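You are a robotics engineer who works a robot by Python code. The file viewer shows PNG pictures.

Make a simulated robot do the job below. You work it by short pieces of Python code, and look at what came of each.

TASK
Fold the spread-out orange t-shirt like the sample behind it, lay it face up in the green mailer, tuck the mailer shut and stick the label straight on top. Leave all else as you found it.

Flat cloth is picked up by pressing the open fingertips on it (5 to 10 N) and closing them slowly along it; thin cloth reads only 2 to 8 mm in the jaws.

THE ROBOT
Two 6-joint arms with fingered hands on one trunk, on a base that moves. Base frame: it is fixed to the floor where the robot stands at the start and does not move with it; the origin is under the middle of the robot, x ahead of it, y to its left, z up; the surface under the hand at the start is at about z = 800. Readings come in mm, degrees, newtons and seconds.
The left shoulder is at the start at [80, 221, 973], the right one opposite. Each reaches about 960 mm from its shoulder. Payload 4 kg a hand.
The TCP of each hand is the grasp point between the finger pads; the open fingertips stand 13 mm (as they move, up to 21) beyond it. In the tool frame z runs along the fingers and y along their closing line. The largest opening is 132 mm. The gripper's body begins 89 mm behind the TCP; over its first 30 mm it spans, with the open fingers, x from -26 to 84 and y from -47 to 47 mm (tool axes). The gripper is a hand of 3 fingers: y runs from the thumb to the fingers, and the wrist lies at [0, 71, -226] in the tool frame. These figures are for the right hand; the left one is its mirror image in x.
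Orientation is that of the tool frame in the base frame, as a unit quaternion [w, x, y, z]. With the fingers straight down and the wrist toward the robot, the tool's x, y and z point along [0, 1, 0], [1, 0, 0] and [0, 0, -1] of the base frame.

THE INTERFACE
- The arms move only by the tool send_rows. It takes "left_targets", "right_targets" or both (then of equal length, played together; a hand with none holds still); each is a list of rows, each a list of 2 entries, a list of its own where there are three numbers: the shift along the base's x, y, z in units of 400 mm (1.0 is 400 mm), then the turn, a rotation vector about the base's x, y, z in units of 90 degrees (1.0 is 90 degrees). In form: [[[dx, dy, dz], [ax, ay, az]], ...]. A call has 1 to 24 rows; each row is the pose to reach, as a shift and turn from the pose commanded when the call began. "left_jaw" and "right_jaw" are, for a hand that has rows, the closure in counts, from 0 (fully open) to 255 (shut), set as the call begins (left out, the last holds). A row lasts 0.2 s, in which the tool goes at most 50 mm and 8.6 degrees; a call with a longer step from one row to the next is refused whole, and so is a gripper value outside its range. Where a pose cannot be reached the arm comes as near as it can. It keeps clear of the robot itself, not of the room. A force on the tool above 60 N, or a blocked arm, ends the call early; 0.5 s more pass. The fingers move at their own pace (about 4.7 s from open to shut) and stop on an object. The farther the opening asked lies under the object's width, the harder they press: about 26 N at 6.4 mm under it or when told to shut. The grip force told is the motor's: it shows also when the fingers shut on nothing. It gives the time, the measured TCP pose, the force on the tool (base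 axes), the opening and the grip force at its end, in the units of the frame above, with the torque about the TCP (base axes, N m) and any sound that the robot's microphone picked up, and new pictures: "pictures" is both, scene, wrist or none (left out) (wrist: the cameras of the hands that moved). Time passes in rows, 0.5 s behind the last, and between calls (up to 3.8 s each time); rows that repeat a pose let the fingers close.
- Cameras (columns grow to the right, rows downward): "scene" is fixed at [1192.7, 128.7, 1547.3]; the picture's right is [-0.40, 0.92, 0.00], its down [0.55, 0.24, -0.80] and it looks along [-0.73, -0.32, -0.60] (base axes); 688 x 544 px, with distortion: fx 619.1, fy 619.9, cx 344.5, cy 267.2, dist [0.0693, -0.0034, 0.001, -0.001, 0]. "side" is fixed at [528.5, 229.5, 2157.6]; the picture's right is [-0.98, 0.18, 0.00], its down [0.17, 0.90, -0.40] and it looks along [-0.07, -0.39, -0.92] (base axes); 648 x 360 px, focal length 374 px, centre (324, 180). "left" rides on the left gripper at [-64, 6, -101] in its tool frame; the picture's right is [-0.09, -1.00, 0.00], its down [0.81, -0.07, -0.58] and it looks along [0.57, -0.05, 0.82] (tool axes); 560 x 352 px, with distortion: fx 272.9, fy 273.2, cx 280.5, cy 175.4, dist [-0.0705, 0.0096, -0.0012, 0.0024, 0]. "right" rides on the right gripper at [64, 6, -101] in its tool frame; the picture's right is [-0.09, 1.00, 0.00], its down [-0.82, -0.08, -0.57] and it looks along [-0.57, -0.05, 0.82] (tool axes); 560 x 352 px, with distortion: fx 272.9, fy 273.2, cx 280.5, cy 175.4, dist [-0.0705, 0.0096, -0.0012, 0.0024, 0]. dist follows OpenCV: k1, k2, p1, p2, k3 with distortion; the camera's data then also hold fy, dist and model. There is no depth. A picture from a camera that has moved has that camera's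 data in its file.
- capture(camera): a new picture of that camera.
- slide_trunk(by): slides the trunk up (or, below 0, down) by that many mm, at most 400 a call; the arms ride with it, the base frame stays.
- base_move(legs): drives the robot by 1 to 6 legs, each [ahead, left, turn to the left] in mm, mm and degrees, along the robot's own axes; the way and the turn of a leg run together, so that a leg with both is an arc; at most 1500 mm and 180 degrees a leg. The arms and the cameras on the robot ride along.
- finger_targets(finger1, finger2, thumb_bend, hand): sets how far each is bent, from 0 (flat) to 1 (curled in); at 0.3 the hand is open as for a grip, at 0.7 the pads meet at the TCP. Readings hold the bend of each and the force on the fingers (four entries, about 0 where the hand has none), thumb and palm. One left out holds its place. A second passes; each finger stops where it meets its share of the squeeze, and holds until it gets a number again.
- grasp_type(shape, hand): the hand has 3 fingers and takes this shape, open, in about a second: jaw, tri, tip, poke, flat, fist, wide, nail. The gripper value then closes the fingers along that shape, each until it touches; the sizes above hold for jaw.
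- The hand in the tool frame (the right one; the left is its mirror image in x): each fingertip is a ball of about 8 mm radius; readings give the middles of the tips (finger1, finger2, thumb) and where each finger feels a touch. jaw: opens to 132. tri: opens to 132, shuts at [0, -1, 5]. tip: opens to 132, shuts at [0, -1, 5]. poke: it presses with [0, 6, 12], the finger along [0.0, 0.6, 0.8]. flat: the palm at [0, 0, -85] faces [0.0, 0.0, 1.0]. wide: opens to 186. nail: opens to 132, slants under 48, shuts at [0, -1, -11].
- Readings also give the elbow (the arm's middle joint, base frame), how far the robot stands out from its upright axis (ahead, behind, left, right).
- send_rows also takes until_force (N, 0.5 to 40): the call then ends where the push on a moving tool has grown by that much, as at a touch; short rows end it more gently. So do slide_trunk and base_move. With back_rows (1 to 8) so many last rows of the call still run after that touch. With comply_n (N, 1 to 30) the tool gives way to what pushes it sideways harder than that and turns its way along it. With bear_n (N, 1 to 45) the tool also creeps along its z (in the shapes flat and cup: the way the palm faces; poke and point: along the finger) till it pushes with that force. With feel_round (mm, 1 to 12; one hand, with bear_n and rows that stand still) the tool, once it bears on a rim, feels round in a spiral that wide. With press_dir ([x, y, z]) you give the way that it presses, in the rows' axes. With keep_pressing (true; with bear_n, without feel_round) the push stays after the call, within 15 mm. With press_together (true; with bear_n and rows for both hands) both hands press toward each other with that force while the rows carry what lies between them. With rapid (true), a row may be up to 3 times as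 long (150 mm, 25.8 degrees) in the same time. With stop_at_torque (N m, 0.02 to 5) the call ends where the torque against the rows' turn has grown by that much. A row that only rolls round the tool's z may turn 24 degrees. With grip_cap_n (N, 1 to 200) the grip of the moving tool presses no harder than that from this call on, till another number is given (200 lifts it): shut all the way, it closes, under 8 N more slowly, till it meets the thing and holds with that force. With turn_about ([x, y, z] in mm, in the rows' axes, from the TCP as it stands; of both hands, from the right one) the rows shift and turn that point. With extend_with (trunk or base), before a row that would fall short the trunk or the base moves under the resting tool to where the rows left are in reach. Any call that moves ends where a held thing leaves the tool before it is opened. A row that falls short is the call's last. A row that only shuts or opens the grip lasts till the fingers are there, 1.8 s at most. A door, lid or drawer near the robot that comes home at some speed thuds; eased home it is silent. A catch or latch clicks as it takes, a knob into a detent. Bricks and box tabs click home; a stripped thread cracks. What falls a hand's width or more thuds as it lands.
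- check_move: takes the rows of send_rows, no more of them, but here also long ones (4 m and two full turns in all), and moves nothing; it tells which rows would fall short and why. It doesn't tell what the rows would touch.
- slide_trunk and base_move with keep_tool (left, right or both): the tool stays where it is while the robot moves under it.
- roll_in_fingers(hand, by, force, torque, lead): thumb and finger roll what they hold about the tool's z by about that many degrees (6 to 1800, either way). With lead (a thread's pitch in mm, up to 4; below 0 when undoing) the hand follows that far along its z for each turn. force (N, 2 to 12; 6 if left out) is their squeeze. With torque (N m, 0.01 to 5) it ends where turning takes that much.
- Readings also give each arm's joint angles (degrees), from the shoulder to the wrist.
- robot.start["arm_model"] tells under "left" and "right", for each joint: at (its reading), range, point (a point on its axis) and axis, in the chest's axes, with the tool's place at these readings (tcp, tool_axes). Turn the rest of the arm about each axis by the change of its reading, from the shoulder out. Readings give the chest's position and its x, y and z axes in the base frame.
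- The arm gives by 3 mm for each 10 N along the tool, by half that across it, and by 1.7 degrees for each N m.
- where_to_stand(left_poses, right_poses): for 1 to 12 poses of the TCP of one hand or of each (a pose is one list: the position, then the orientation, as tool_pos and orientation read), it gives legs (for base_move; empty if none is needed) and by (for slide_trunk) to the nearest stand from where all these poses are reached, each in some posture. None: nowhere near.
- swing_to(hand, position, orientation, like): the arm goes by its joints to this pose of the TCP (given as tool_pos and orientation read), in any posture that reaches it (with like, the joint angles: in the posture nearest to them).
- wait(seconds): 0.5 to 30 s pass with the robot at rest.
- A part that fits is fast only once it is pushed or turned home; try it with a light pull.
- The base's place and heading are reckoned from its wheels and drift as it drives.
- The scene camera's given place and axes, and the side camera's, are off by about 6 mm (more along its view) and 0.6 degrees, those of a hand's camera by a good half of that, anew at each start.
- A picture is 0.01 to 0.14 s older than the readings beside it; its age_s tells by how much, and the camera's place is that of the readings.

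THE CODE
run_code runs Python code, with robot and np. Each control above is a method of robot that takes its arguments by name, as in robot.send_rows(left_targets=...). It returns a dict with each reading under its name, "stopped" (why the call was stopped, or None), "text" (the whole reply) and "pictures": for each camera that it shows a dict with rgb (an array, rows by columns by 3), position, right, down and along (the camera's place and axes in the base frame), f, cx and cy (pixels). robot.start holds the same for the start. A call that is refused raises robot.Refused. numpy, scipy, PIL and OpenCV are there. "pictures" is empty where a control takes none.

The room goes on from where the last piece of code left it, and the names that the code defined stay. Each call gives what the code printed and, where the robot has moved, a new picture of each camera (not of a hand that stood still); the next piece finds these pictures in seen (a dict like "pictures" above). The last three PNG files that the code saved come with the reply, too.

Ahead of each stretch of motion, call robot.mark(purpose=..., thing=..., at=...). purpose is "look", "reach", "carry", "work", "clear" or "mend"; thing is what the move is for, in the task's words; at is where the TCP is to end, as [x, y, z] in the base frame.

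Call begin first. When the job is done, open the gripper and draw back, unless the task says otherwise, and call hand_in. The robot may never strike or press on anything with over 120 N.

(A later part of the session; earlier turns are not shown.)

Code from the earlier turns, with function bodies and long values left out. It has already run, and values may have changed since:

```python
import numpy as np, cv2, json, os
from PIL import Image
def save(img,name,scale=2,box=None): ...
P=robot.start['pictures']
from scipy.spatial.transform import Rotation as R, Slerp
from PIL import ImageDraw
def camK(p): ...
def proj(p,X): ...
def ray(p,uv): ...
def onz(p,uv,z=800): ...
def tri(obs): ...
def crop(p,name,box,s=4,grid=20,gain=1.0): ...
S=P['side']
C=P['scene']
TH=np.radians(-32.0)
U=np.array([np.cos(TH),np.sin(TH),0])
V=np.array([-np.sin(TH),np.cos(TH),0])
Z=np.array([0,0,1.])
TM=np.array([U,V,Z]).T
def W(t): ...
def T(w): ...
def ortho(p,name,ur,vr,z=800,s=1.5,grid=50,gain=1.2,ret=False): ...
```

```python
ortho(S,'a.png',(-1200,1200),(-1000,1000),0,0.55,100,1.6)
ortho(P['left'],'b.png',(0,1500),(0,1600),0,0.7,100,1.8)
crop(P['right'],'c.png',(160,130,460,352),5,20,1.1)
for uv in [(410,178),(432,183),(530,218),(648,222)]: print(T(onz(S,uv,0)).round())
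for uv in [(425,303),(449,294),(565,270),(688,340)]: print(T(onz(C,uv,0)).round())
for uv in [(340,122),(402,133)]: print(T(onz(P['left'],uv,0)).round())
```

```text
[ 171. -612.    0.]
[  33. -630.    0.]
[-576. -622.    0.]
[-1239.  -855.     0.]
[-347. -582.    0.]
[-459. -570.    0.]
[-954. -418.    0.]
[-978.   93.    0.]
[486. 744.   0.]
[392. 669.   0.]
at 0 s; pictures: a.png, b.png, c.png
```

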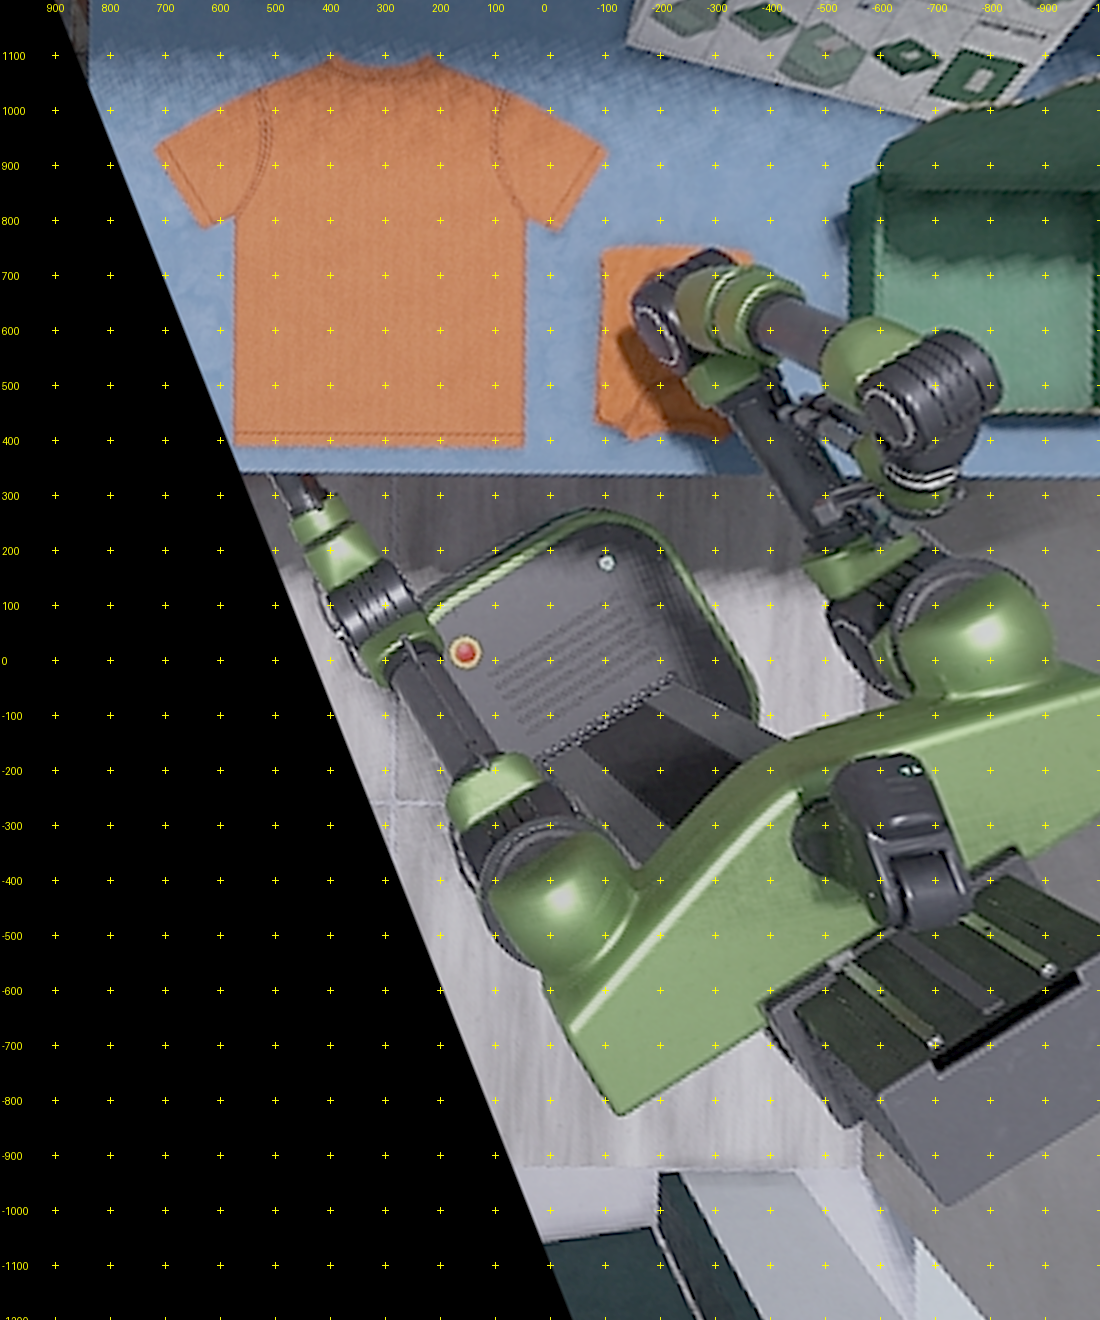

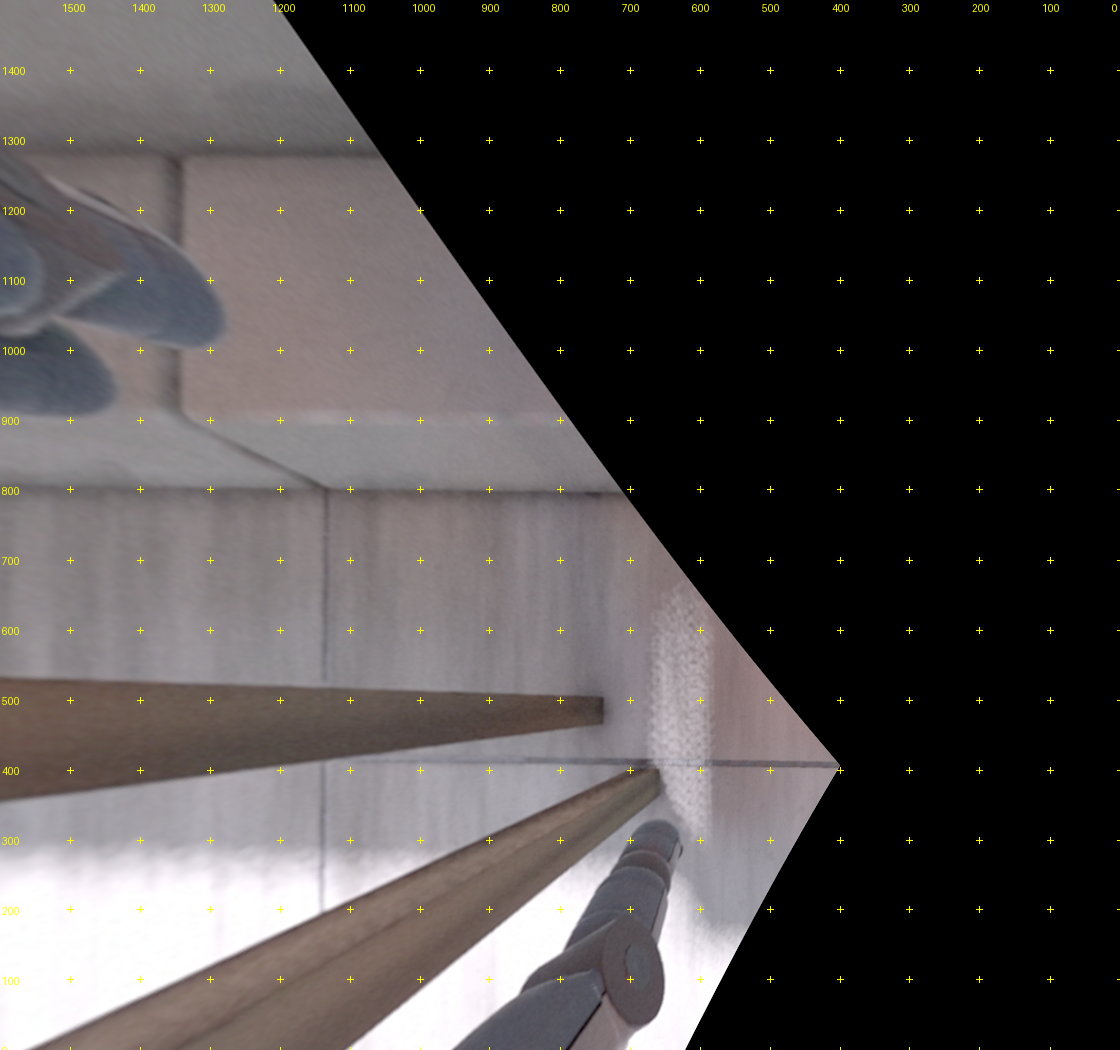

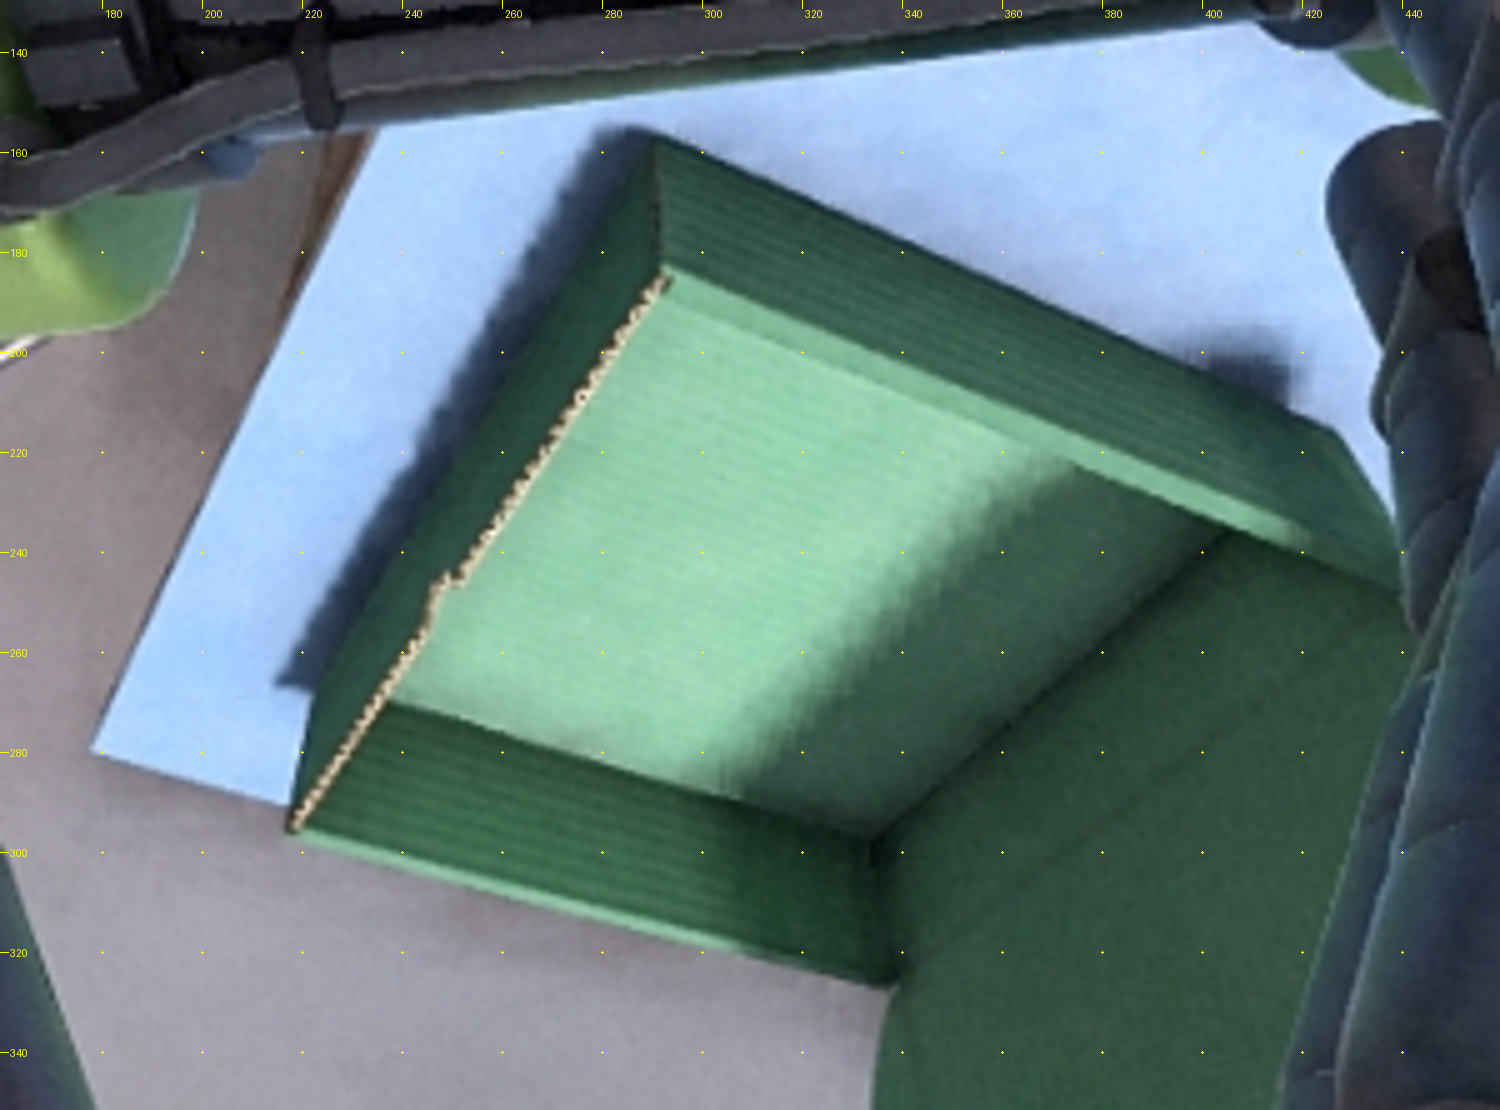

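```python
crop(C,'a.png',(80,35,320,300),5,20,1.7)
crop(S,'b.png',(280,30,420,180),9,10,1.8)
```

```text
at 0 s; pictures: a.png, b.png
```

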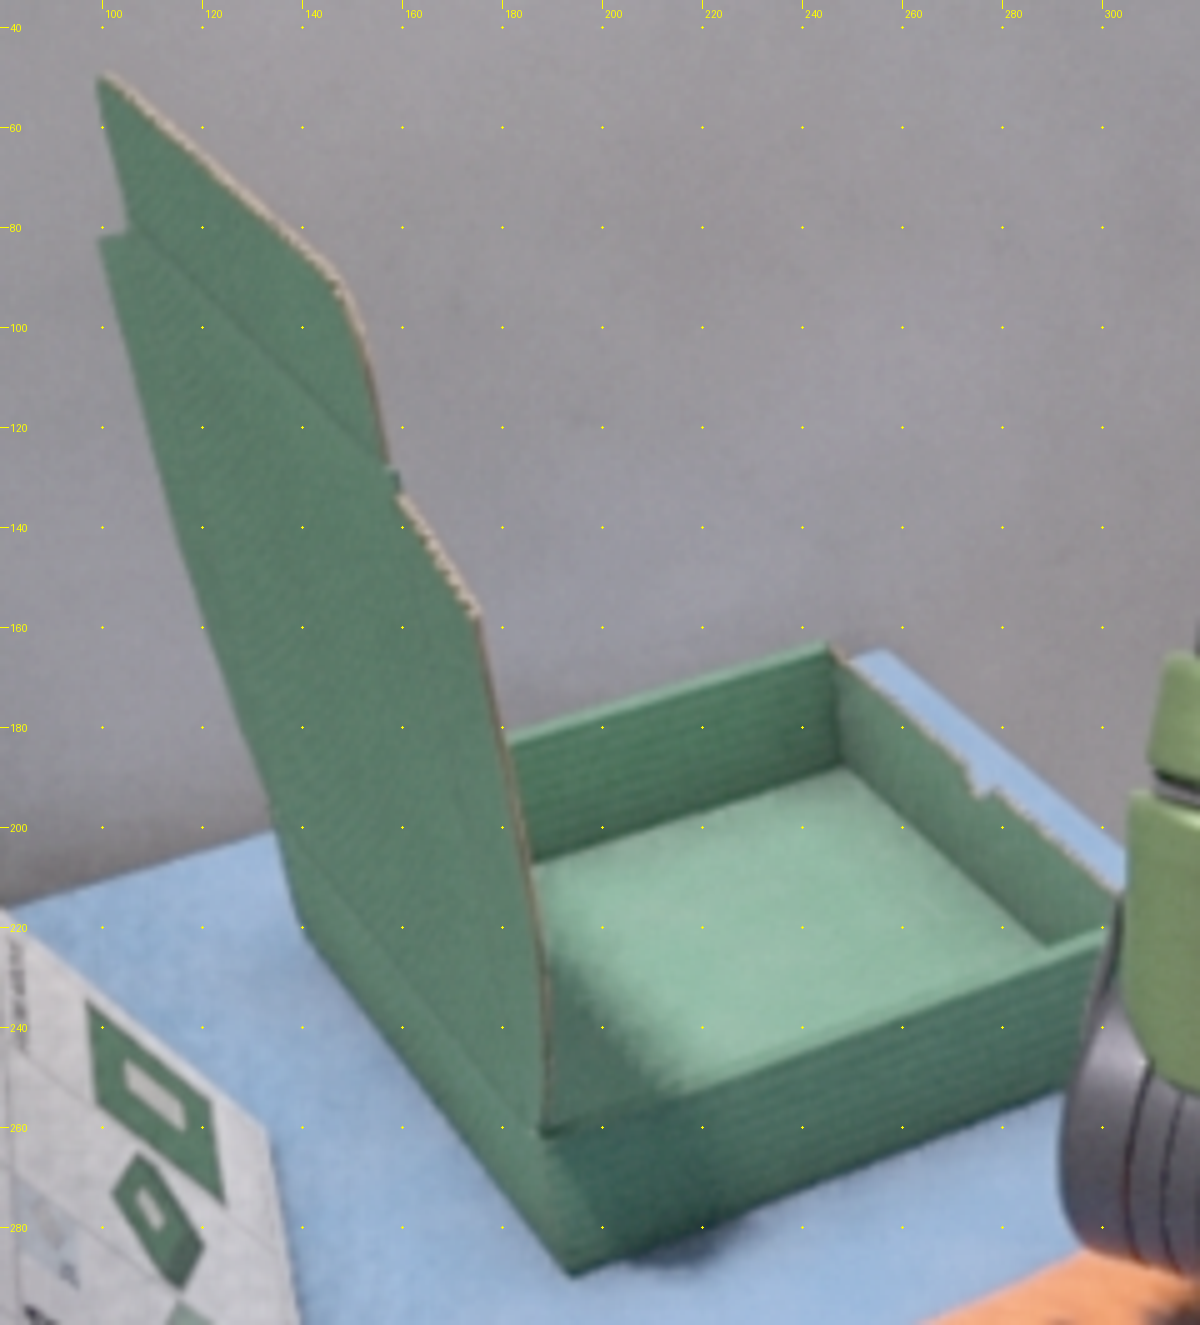

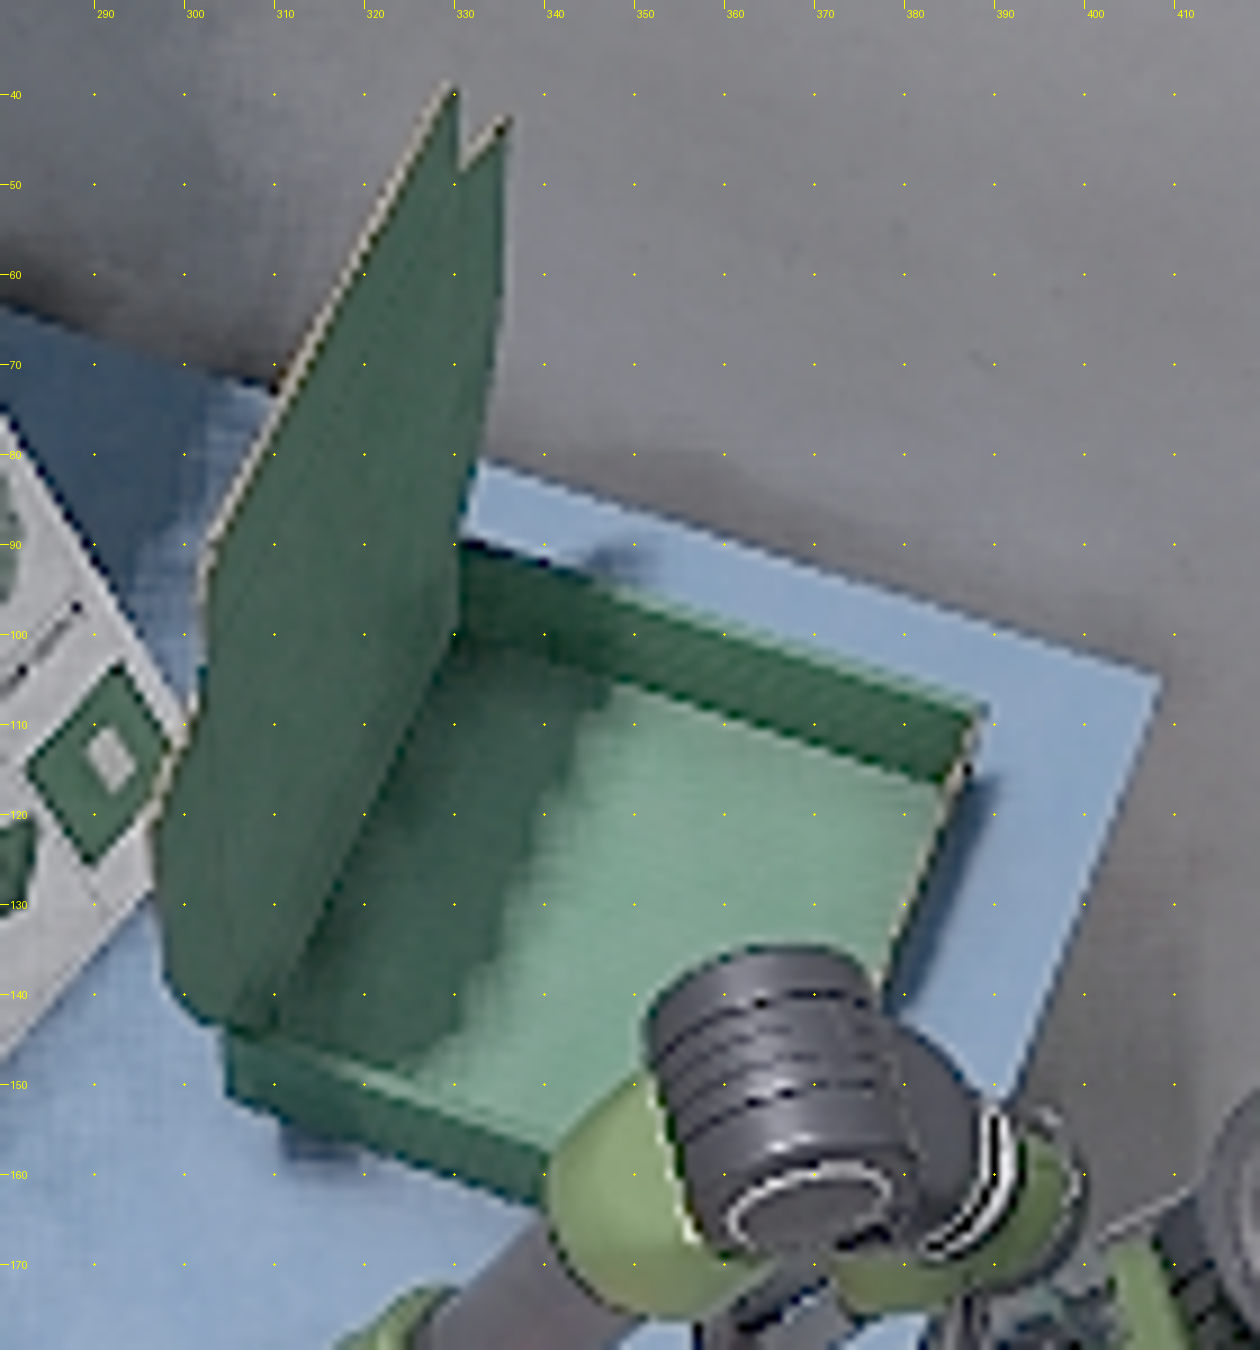

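```python
Rc=P['right']
pts=dict(
 tabFR=[(C,(256.5,164.3)),(S,(408.6,104.8)),(Rc,(177.5,279.5))],
 FRtop=[(C,(245,163)),(S,(389,107.5)),(Rc,(217.5,296))],
 FRfloor=[(C,(248,187.5)),(S,(384.5,117))],
 BLbot=[(C,(194.3,290)),(S,(304.5,151.5)),(Rc,(427,215))],
 BLtop=[(C,(188.5,261.5)),(S,(304.5,144))],
 BRtop=[(S,(331,89.5)),(Rc,(338,327))],
 BRfloor=[(S,(330,100)),(Rc,(333,297))],
 tuckR=[(C,(99.5,49.5)),(S,(329.7,38.5))],
 tuckL=[(C,(148,92)),(S,(303,90))],
 lidR=[(C,(105,81)),(S,(330.5,48.5))],
 wingR=[(C,(99,82)),(S,(336.3,42.5))],
 wingL=[(C,(175,157)),(S,(296.7,121))],
 lidL=[(C,(160,133)),(S,(301.5,106))],
 notch=[(C,(276,193)),(Rc,(248,245))],
)
for k,o in pts.items():
    X,e=tri(o); print(k,T(X).round(),e)
for k,uv,z in [('FLbot',(291,157),800),('FLtop',(292,185),862),('BLbot',(427,215),800),('tab',(177.5,279.5),800),('FRtop',(217.5,296),862),('BRtop',(338,327),862)]: print(k,T(onz(Rc,uv,z)).round())
AM=robot.start['arm_model']
def rodr(a,th):
    a=np.array(a,float);n=np.linalg.norm(a)
    if n==0: return np.eye(3)
    return R.from_rotvec(a/n*np.radians(th)).as_matrix()
def fk(h,q):
    m=AM[h];Rm=np.eye(3);t=np.zeros(3);pts=[]
    for i in range(7):
        p=np.array(m['point'][i]);pts.append(Rm@p+t)
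        Ri=rodr(m['axis'][i],q[i]-m['at'][i])
        t=t+Rm@(p-Ri@p);Rm=Rm@Ri
    return Rm@np.array(m['tcp'])+t, Rm@np.array(m['tool_axes']).T, np.array(pts)
for h in('left','right'):
    p,Rm,pt=fk(h,[0,0,0,90,0,0,0]);print(h,p.round(),Rm.round(2),pt.round())
    for j in (0,4,6):
        q=[0,0,0,90,0,0,0];q[j]=30;p,Rm,pt=fk(h,q);print(j,p.round())
```

```text
tabFR [ 333. -530.  811.] [5.7, 3.6, 9.0]
FRtop [ 404. -442.  874.] [5.3, 3.1, 8.0]
FRfloor [ 408. -429.  823.] [0.3, 0.3]
BLbot [ 661. -160.  810.] [2.7, 1.0, 3.7]
BLtop [ 660. -163.  876.] [2.5, 2.5]
BRtop [ 658. -442.  868.] [4.0, 4.0]
BRfloor [ 658. -437.  803.] [1.3, 1.3]
tuckR [ 660. -422. 1181.] [4.2, 4.2]
tuckL [ 661. -191. 1181.] [3.5, 3.5]
lidR [ 661. -435. 1122.] [4.4, 4.4]
wingR [ 659. -487. 1102.] [5.7, 5.7]
wingL [ 661. -123. 1100.] [4.0, 4.0]
lidL [ 662. -170. 1122.] [4.0, 4.0]
notch [ 405. -293.  868.] [4.6, 4.6]
FLbot [ 410. -164.  800.]
FLtop [ 411. -167.  862.]
BLbot [ 668. -162.  800.]
tab [ 338. -533.  800.]
FRtop [ 409. -447.  862.]
BRtop [ 668. -448.  862.]
left [ 676.  221. -324.] [[ 0.   -0.65  0.76]
 [ 1.    0.    0.  ]
 [-0.    0.76  0.65]] [[  76.  221.  100.]
 [  77.  221.   -4.]
 [  77.  221. -116.]
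 [ 116.  221. -378.]
 [ 226.  221. -416.]
 [ 458.  221. -415.]
 [ 528.  221. -415.]]
0 [ 596.  520. -324.]
4 [ 676.  266. -336.]
6 [ 676.  266. -336.]
right [ 676. -221. -324.] [[-0.   -0.65  0.76]
 [ 1.   -0.    0.  ]
 [-0.    0.76  0.65]] [[  76. -221.  100.]
 [  77. -221.   -4.]
 [  77. -221. -116.]
 [ 116. -221. -378.]
 [ 226. -221. -416.]
 [ 458. -221. -415.]
 [ 528. -221. -415.]]
0 [ 596. -520. -324.]
4 [ 676. -266. -336.]
6 [ 676. -266. -336.]
at 0 s; pictures: none, as the robot has not moved
```

```python
from scipy.optimize import least_squares
JI=[0,1,3,4,5,6]
def full(x): q=np.zeros(7);q[JI]=x;return q
def ik(h,p,Rm,seed):
    rg=np.array(AM[h]['range'])[JI]
    def f(x):
        a,b,_=fk(h,full(x)); return np.r_[a-p,200*R.from_matrix(b@Rm.T).as_rotvec()]
    x0=np.clip(np.array(seed,float)[JI],rg[:,0]+.1,rg[:,1]-.1)
    s=least_squares(f,x0,bounds=(rg[:,0],rg[:,1]),xtol=1e-5,ftol=1e-6,max_nfev=60)
    return full(s.x),np.linalg.norm(s.fun),np.min(np.minimum(s.x-rg[:,0],rg[:,1]-s.x))
def Rz(d): return R.from_euler('z',d,degrees=True).as_matrix()
def Ru(d): return R.from_euler('x',d,degrees=True).as_matrix()
def Rv(d): return R.from_euler('y',d,degrees=True).as_matrix()
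DOWN=np.array([[0,1,0],[1,0,0],[0,0,-1.]])
def down(psi): return Rz(psi)@DOWN     # table frame; psi = direction of tool y from u
def ikT(h,p,Rm,stand,seed=None):
    # stand=(u,v,heading,trunk) in the table frame
    Rb=Rz(stand[2]); c=np.array([stand[0],stand[1],976.7+stand[3]])+Rb@[1.7,0,0]
    pc=Rb.T@(np.array(p,float)-c); Rc_=Rb.T@Rm
    seeds=[seed] if seed is not None else [[0,30,0,60,a,-70,b] for a,b in((0,0),(40,-90),(-40,90),(40,90),(-40,-90))]
    best=None
    for s in seeds:
        q,e,m=ik(h,pc,Rc_,s)
        if best is None or (round(e),-m)<(round(best[1]),-best[2]): best=(q,e,m)
    q,e,m=best; pts=fk(h,q)[2]@Rb.T+c
    return q,e,m,pts
def rep(name,h,p,Rm,stand,seed=None):
    q,e,m,pts=ikT(h,p,Rm,stand,seed); print(f'{name:10s}{h[0]} q',q[JI].round().astype(int),'err %.0f marg %.0f'%(e,m),'elb',pts[3].round().astype(int),'wr',pts[5].round().astype(int)); return q
for stand in[(110,345,0,330),(130,340,0,380)]:
    print(stand)
    rep('f1 near','left',(385,515,820),down(90),stand)
    rep('f1 near e','left',(385,400,825),Ru(35)@down(90),stand)
    rep('f1 far','right',(650,580,820),down(-90),stand)
    rep('f1 far2','right',(650,580,820),down(-60),stand)
    rep('f1 far m','right',(650,458,940),Ru(15)@down(-90),stand)
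    rep('f1 far e','right',(650,335,825),Ru(35)@down(-90),stand)
    rep('f2 near','right',(385,228,820),down(-90),stand)
    rep('f2 near e','right',(385,343,825),Ru(-35)@down(-90),stand)
    rep('f2 far','left',(650,160,820),down(90),stand)
    rep('f2 far e','left',(650,408,825),Ru(-35)@down(90),stand)
    rep('f3','left',(785,430,820),down(90),stand)
    rep('f3','right',(785,312,820),down(-90),stand)
    rep('f3 y0','left',(785,430,820),down(0),stand)
    rep('f3 y160','left',(785,430,820),down(150),stand)
    rep('f3 e','left',(385,430,830),Rv(-35)@down(90),stand)
    rep('f3 e','left',(385,430,830),Rv(-35)@down(0),stand)
```

```text
(110, 345, 0, 330)
f1 near   l q [   6  -27  139   43 -111  101] err 0 marg 4 elb [ 56 552 950] wr [ 385  586 1046]
f1 near e l q [ -50   -8  125    4 -114  142] err 0 marg 1 elb [181 576 926] wr [ 385  329 1050]
f1 far    r q [-40  37  62  31 -74 128] err 0 marg 41 elb [ 386  289 1028] wr [ 650  509 1046]
f1 far2   r q [-38  45  49  40 -87  99] err 0 marg 28 elb [ 416  305 1063] wr [ 685  519 1046]
f1 far m  r q [-24  26  97  48 -92 130] err 0 marg 23 elb [370 205 983] wr [ 650  331 1140]
f1 far e  r q [ -3  12  88  75 -90 101] err 0 marg 25 elb [307 130 945] wr [650 148 969]
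f2 near   r q [ -10  -26  139   40 -101  112] err 0 marg 8 elb [ 59 102 950] wr [ 385  157 1046]
f2 near e r q [ -56   -1  119    3 -113  147] err 0 marg 2 elb [206 148 927] wr [ 385  414 1050]
f2 far    l q [-36  31  72  32 -79 127] err 0 marg 36 elb [ 374  432 1004] wr [ 650  231 1046]
f2 far e  l q [   4   12   88 -104   96  -81] err 0 marg 19 elb [307 573 946] wr [650 595 969]
f3        l q [  -6   37   62 -140   93  -79] err 0 marg 22 elb [ 443  538 1027] wr [ 785  501 1046]
f3        r q [-11  38  60  39 -89 104] err 0 marg 26 elb [ 447  175 1034] wr [ 785  241 1046]
f3 y0     l q [ -12   63   12    8 -114   12] err 4 marg 1 elb [ 534  495 1170] wr [ 849  431 1048]
f3 y160   l q [-11  27  79  13 -68 160] err 0 marg 12 elb [390 528 987] wr [ 724  465 1046]
f3 e      l q [-45 -48 143  12 -45 117] err 0 marg 4 elb [  10  742 1022] wr [ 256  501 1015]
f3 e      l q [ -48  -29  142    4 -115   49] err 3 marg 0 elb [ 88 677 957] wr [ 310  432 1053]
(130, 340, 0, 380)
f1 near   l q [   8  -32  133   41 -104   91] err 0 marg 11 elb [  46  538 1014] wr [ 385  586 1046]
f1 near e l q [ -53  -13  121    3 -104  144] err 0 marg 11 elb [182 597 979] wr [ 385  329 1050]
f1 far    r q [-42  35  58  32 -67 126] err 0 marg 46 elb [ 393  281 1067] wr [ 650  509 1046]
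f1 far2   r q [-40  43  44  40 -81  95] err 0 marg 34 elb [ 425  301 1104] wr [ 685  519 1046]
f1 far m  r q [-26  21  97  48 -87 127] err 0 marg 28 elb [ 361  192 1016] wr [ 650  331 1140]
f1 far e  r q [ -4   9  84  75 -87  94] err 0 marg 28 elb [307 125 989] wr [650 148 969]
f2 near   r q [-12 -31 133  39 -91 107] err 0 marg 14 elb [  50   85 1013] wr [ 385  157 1046]
f2 near e r q [ -59   -5  113    3 -104  150] err 0 marg 11 elb [213 125 976] wr [ 385  414 1050]
f2 far    l q [-37  27  70  33 -74 124] err 0 marg 41 elb [ 375  437 1038] wr [ 650  231 1046]
f2 far e  l q [   4    9   83 -105   95  -88] err 0 marg 20 elb [308 568 990] wr [650 595 969]
f3        l q [ -6  33  61  40 -89  97] err 0 marg 26 elb [ 443  536 1059] wr [ 785  501 1046]
f3        r q [-12  35  58  39 -84 101] err 0 marg 31 elb [ 449  170 1067] wr [ 785  241 1046]
f3 y0     l q [ -11   59   12    8 -110   11] err 5 marg 5 elb [ 543  493 1194] wr [ 849  431 1048]
f3 y160   l q [-11  23  77  14 -63 158] err 0 marg 14 elb [ 386  528 1022] wr [ 724  465 1046]
f3 e      l q [-53 -50 135   4 -34 127] err 0 marg 12 elb [  50  769 1081] wr [ 256  501 1015]
f3 e      l q [ -51  -33  136    4 -105   53] err 0 marg 10 elb [ 101  698 1019] wr [ 314  430 1055]
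at 0 s; pictures: none, as the robot has not moved
```

```python
from scipy.interpolate import PchipInterpolator, CubicSpline
def q2R(q): return R.from_quat([q[1],q[2],q[3],q[0]]).as_matrix()
def R2q(M): x,y,z,w=R.from_matrix(M).as_quat(); return [float(w),float(x),float(y),float(z)]
last=dict(robot.start)
CMD={}
def meas(h): return T(last[h+'_tool_pos']), TM.T@q2R(last[h+'_orientation'])
def sync(h=None):
    for k in ([h] if h else ['left','right']): CMD[k]=meas(k)
sync()
def upd(r):
    for k,v in r.items():
        if k!='pictures': last[k]=v
    return r
def stand():
    c=T(last['chest position']); ax=np.array(last['chest axes']); f=T(ax[0])
    return (c[0]-1.7,c[1],np.degrees(np.arctan2(f[1],f[0])),c[2]-976.7)
def show(hs=('left','right')):
    for h in hs:
        p,M=meas(h)
        print(h,'p',p.round(1),'y',M[:,1].round(2),'z',M[:,2].round(2),'F',T(last[h+'_force']).round(1),'gap',last[h+'_finger_gap'],'gf',last[h+'_grasp_force'],'q',np.array(last[h+'_joint angles'])[JI].round().astype(int))
    print('stopped:',last['stopped'],'| clock',last['clock'],'| stand',np.round(stand(),1))
def path(h,wps,n=None,step=42,ang=7.5,start=None,ease=True):
    # smooth path through waypoints [(p,R),...] from the commanded pose; returns a function of s in 0..1 and its least number of rows
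    P0=[start or CMD[h]]+[(np.array(p,float),M) for p,M in wps]
    ps=np.array([p for p,_ in P0]); Rs=R.from_matrix(np.array([M for _,M in P0]))
    d=np.maximum(np.linalg.norm(np.diff(ps,axis=0),axis=1)/step,np.degrees((Rs[1:]*Rs[:-1].inv()).magnitude())/ang)+1e-3
    t=np.r_[0,np.cumsum(d)]/d.sum()
    f=PchipInterpolator(t,ps) if len(ps)>2 else (lambda s: ps[0]+np.outer(s,ps[1]-ps[0]))
    sl=Slerp(t,Rs)
    def g(s): s=np.clip(s,0,1); return list(zip(f(s),sl(s).as_matrix()))
    return g,int(np.ceil(d.sum()))
def maxstep(h,poses,start=None):
    a=[start or CMD[h]]+poses
    return max(max(np.linalg.norm(a[i+1][0]-a[i][0])/49,np.degrees(R.from_matrix(a[i+1][1]@a[i][1].T).magnitude())/8.45) for i in range(len(poses)))
def plan(wp,n=None,step=42,ang=7.5,ease=0.35):
    gs={h:path(h,w,step=step,ang=ang) for h,w in wp.items()}
    N=n or max(1,max(m for _,m in gs.values()))
    while True:
        s=np.arange(1,N+1)/N; s=s-ease*np.sin(2*np.pi*s)/(2*np.pi)
        out={h:g(s) for h,(g,_) in gs.items()}
        if all(maxstep(h,o)<=1 for h,o in out.items()): return out
        N+=1
def rows(h,poses):
    p0,M0=CMD[h]
    return [[(W(p-p0)/400).tolist(),(W(R.from_matrix(M@M0.T).as_rotvec())/(np.pi/2)).tolist()] for p,M in poses]
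def simq(pl,st=None,pr=True,seeds=None,every=1):
    st=st or stand(); res={}
    for h,poses in pl.items():
        q=np.array((seeds or {}).get(h,last[h+'_joint angles']),float); L=[]
        for i,(p,M) in enumerate(poses):
            q,e,m,pts=ikT(h,p,M,st,q); L.append((q,e,m,pts))
            if pr and (i%every==0 or i==len(poses)-1): print(h[0],i,p.round().astype(int),'q',q[JI].round().astype(int),'e%.0f m%.0f'%(e,m),'elb',pts[3].round().astype(int),'wr',pts[5].round().astype(int))
        res[h]=L
    return res
def check(pl):
    n=len(next(iter(pl.values()))); idx=np.unique(np.linspace(0,n-1,min(n,24)).round().astype(int))
    r=robot.check_move(**{h+'_targets':rows(h,[v[i] for i in idx]) for h,v in pl.items()}); print(r['text'])
def run(pl,jaw=None,quiet=False,**kw):
    n=len(next(iter(pl.values()))); k=int(np.ceil(n/24)); cuts=np.linspace(0,n,k+1).round().astype(int)
    for a,b in zip(cuts[:-1],cuts[1:]):
        args={h+'_targets':rows(h,v[a:b]) for h,v in pl.items()}
        if jaw and a==0: args.update({h+'_jaw':int(j) for h,j in jaw.items()})
        r=upd(robot.send_rows(**args,**kw))
        for h,v in pl.items(): CMD[h]=v[b-1]
        if r['stopped'] or any(x in kw for x in('bear_n','comply_n')):
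            for h in pl: sync(h)
        if r['stopped']: break
    if not quiet: show(tuple(pl))
    return r
def mark(purpose,thing,at): robot.mark(purpose=purpose,thing=thing,at=[float(x) for x in W(at).round(1)])
L0=meas('left')
Rend=TM.T@down(90)   # y to the robot's left
sl=Slerp([0,1],R.from_matrix([L0[1],Rend]))
pl=plan({'left':[(T([610,215,385]),sl(0.12).as_matrix()),(T([440,200,400]),sl(0.5).as_matrix()),(T([255,175,490]),Rend)]})
simq(pl); check(pl)
```

```text
l 0 [482 560 417] q [   0   33   58    1 -103    2] e0 m12 elb [153 356 681] wr [444 537 649]
l 1 [463 547 405] q [   0   29   63    2 -104    4] e0 m11 elb [135 345 665] wr [426 526 638]
l 2 [441 533 394] q [   0   25   68    3 -105    7] e0 m10 elb [115 332 649] wr [407 513 628]
l 3 [418 516 387] q [   0   20   73    4 -107   10] e0 m8 elb [ 92 318 635] wr [385 499 620]
l 4 [392 497 385] q [   0   16   80    7 -110   15] e0 m5 elb [ 69 303 623] wr [361 484 619]
l 5 [363 476 387] q [   0   11   87   10 -112   23] e0 m3 elb [ 44 288 612] wr [336 469 621]
l 6 [333 453 389] q [   0    6   93   15 -114   31] e0 m1 elb [ 17 272 604] wr [309 454 625]
l 7 [302 430 394] q [   0    1  100   19 -115   40] e2 m0 elb [-12 254 599] wr [278 436 628]
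l 8 [272 407 399] q [   1   -4  106   23 -115   50] e3 m0 elb [-39 237 596] wr [249 421 633]
l 9 [244 385 406] q [   1   -9  112   27 -115   58] e2 m0 elb [-64 221 597] wr [222 408 640]
l 10 [219 364 417] q [   2  -13  117   31 -115   67] e0 m0 elb [-86 206 599] wr [196 396 650]
l 11 [196 346 429] q [   3  -17  122   34 -114   74] e0 m1 elb [-106  191  603] wr [172 385 661]
l 12 [177 329 442] q [   4  -20  127   37 -113   80] e0 m2 elb [-124  177  608] wr [150 374 673]
l 13 [160 316 455] q [   5  -23  131   39 -113   86] e0 m2 elb [-139  164  613] wr [131 365 685]
l 14 [146 304 467] q [   6  -26  135   40 -112   90] e0 m3 elb [-151  152  619] wr [114 357 695]
l 15 [134 293 479] q [   7  -28  138   42 -111   94] e0 m4 elb [-161  141  624] wr [100 350 706]
l 16 [124 284 490] q [   8  -31  141   43 -111   98] e0 m4 elb [-170  130  630] wr [ 86 344 716]
every row is in reach
left fingertips at the last pose, as now bent (base frame): [[267.0, 249.0, 485.0], [243.0, 249.0, 485.0], [254.0, 100.0, 486.0]]
at 0 s; pictures: scene, side
```

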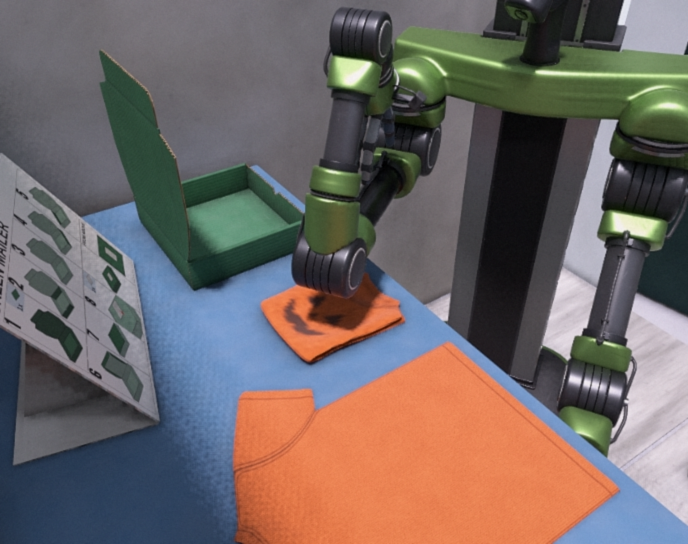

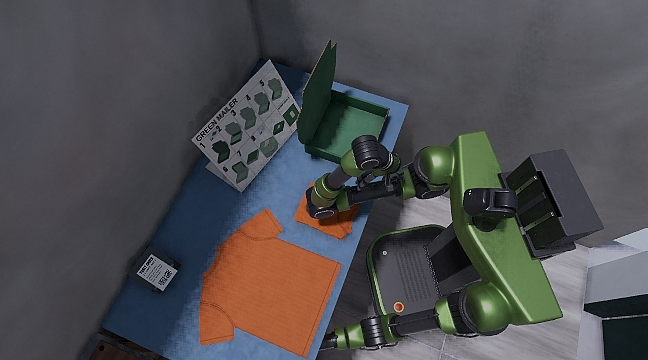

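```python
fw=lambda d: TM.T@Rv(-d)@TM
pl=plan({'left':[(T([610,215,388]),sl(0.08).as_matrix()),(T([450,200,410]),fw(9)@sl(0.5).as_matrix()),(T([255,175,490]),Rend)]})
print(min(x[2] for x in simq(pl,pr=False)['left']))
mark('reach','orange t-shirt (left hand out from under the table)',T([255,175,890]))
r=run(pl,jaw={'left':175})
print(r['text'])
if not r['stopped']:
    r=upd(robot.slide_trunk(by=400)); sync(); show()
```

```text
3.9421287365506856
left p [123.6 283.7 490. ] y [-0.53  0.85  0.  ] z [ 0.  0. -1.] F [ 0.4 -0.7 -0.7] gap 41.1 gf 0.0 q [   8  -31  141   43 -110   97]
stopped: None | clock 4.8 | stand [-0.3  0.8 32.   0. ]
clock: 4.8
left_tool_pos: [255.2, 175.1, 490.0]
left_orientation: [0.001, 0.001, 1.0, 0.0]
left_force: [0.0, -0.8, -0.7]
left_torque: [0.15, 0.06, 0.01]
left_finger_gap: 41.1
left_grasp_force: 0.0
left_shape: jaw
left_bend: [0.57, 0.57, 0.57]
left_finger forces: [0.0, 0.1, 0.0, 0.0, 0.0, 0.0]
left_fingertips: [[-12.1, 29.0, 5.0], [12.8, 29.1, 5.5], [-0.1, -29.2, 4.4]]
left_joint angles: [8.2, -30.7, 0.0, 140.6, 42.8, -110.3, 97.0]
left_elbow: [-77.0, 198.0, 631.0]
right_tool_pos: [259.6, -220.1, 1029.8]
right_orientation: [-0.001, 0.706, 0.708, 0.001]
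right_force: [0.2, 0.0, -0.1]
right_torque: [-0.01, 0.04, 0.0]
right_finger_gap: 132.0
right_grasp_force: 0.0
right_shape: jaw
right_bend: [0.3, 0.3, 0.3]
right_finger forces: [0.0, 0.1, 0.1, 0.0, 0.1, 0.0]
right_fingertips: [[11.7, 74.7, 5.0], [-12.1, 74.5, 4.7], [0.0, -74.8, 4.4]]
right_joint angles: [-0.2, 78.0, 0.0, 129.9, -0.1, 112.2, 0.0]
right_elbow: [455.0, -220.0, 932.0]
left joints allow a turn about the tool's z of: [0.0, -70.0]
trunk travel left (down, up): [-225.0, 615.0]
robot x, y, heading: [1.5, 0.4, -0.2]
stands out: [520.0, 290.0, 300.0, 290.0]
chest position: [1.6, -0.1, 976.7]
chest axes: [[1.0, 0.0, -0.0016], [0.0, 1.0, 0.0001], [0.0016, -0.0001, 1.0]]
left p [123.1 283.7 888.5] y [-0.53  0.85  0.  ] z [ 0.  0. -1.] F [ 0.8 -0.5 -0.5] gap 41.1 gf 0.1 q [   8  -31  141   43 -110   97]
right p [ 336.6  -48.6 1429.3] y [0.85 0.53 0.  ] z [ 0.  0. -1.] F [ 0.6  0.  -0.2] gap 132.0 gf 0.0 q [  0  78 130   0 112   0]
stopped: None | clock 10.3 | stand [2.000e-01 1.200e+00 3.200e+01 3.995e+02]
at 10 s; pictures: scene, right, left, side
```

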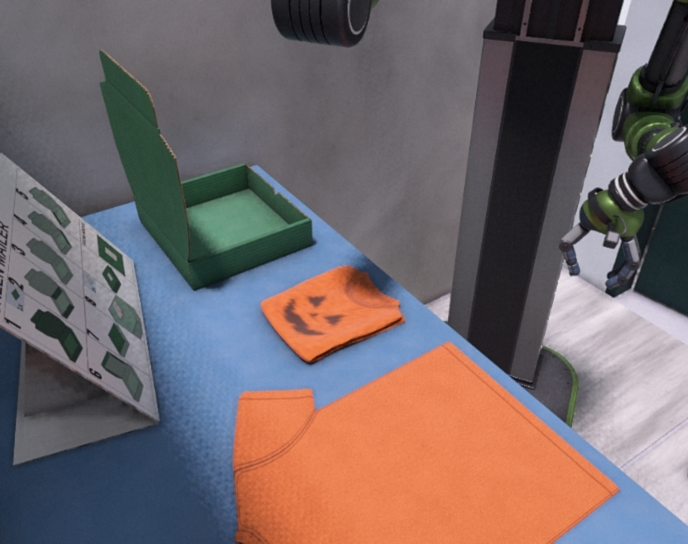

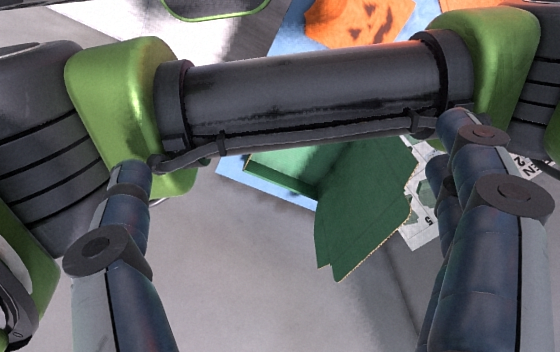

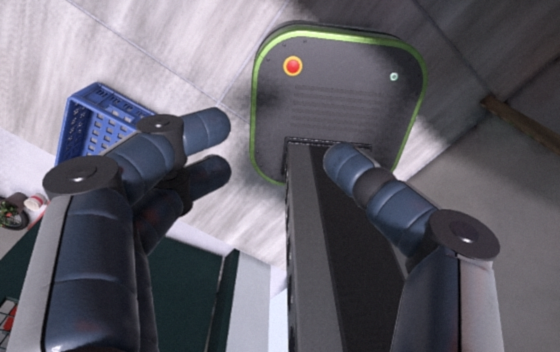

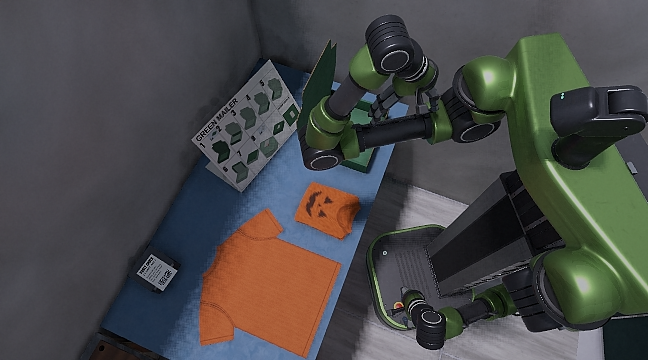

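```python
P1=dict(seen)
show()
ortho(P1['left'],'a.png',(-1100,700),(-700,1200),0,0.6,100,1.3)
a=ortho(P1['side'],None,(330,640),(-100,170),815,3,50,1.1,True)
b=ortho(P1['scene'],None,(330,640),(-100,170),815,3,50,1.1,True)
def side_by(ims,name):
    im=Image.new('RGB',(sum(i.width for i in ims),max(i.height for i in ims)));x=0
    for i in ims: im.paste(i,(x,0));x+=i.width
    im.save(name)
side_by([a,b],'b.png')
crop(P1['scene'],'c.png',(245,250,420,375),8,20,1.0)
```

```text
left p [123.1 283.7 888.5] y [-0.53  0.85  0.  ] z [ 0.  0. -1.] F [ 0.8 -0.5 -0.5] gap 41.1 gf 0.1 q [   8  -31  141   43 -110   97]
right p [ 336.6  -48.6 1429.3] y [0.85 0.53 0.  ] z [ 0.  0. -1.] F [ 0.6  0.  -0.2] gap 132.0 gf 0.0 q [  0  78 130   0 112   0]
stopped: None | clock 10.3 | stand [2.000e-01 1.200e+00 3.200e+01 3.995e+02]
at 10 s; pictures: a.png, b.png, c.png
```

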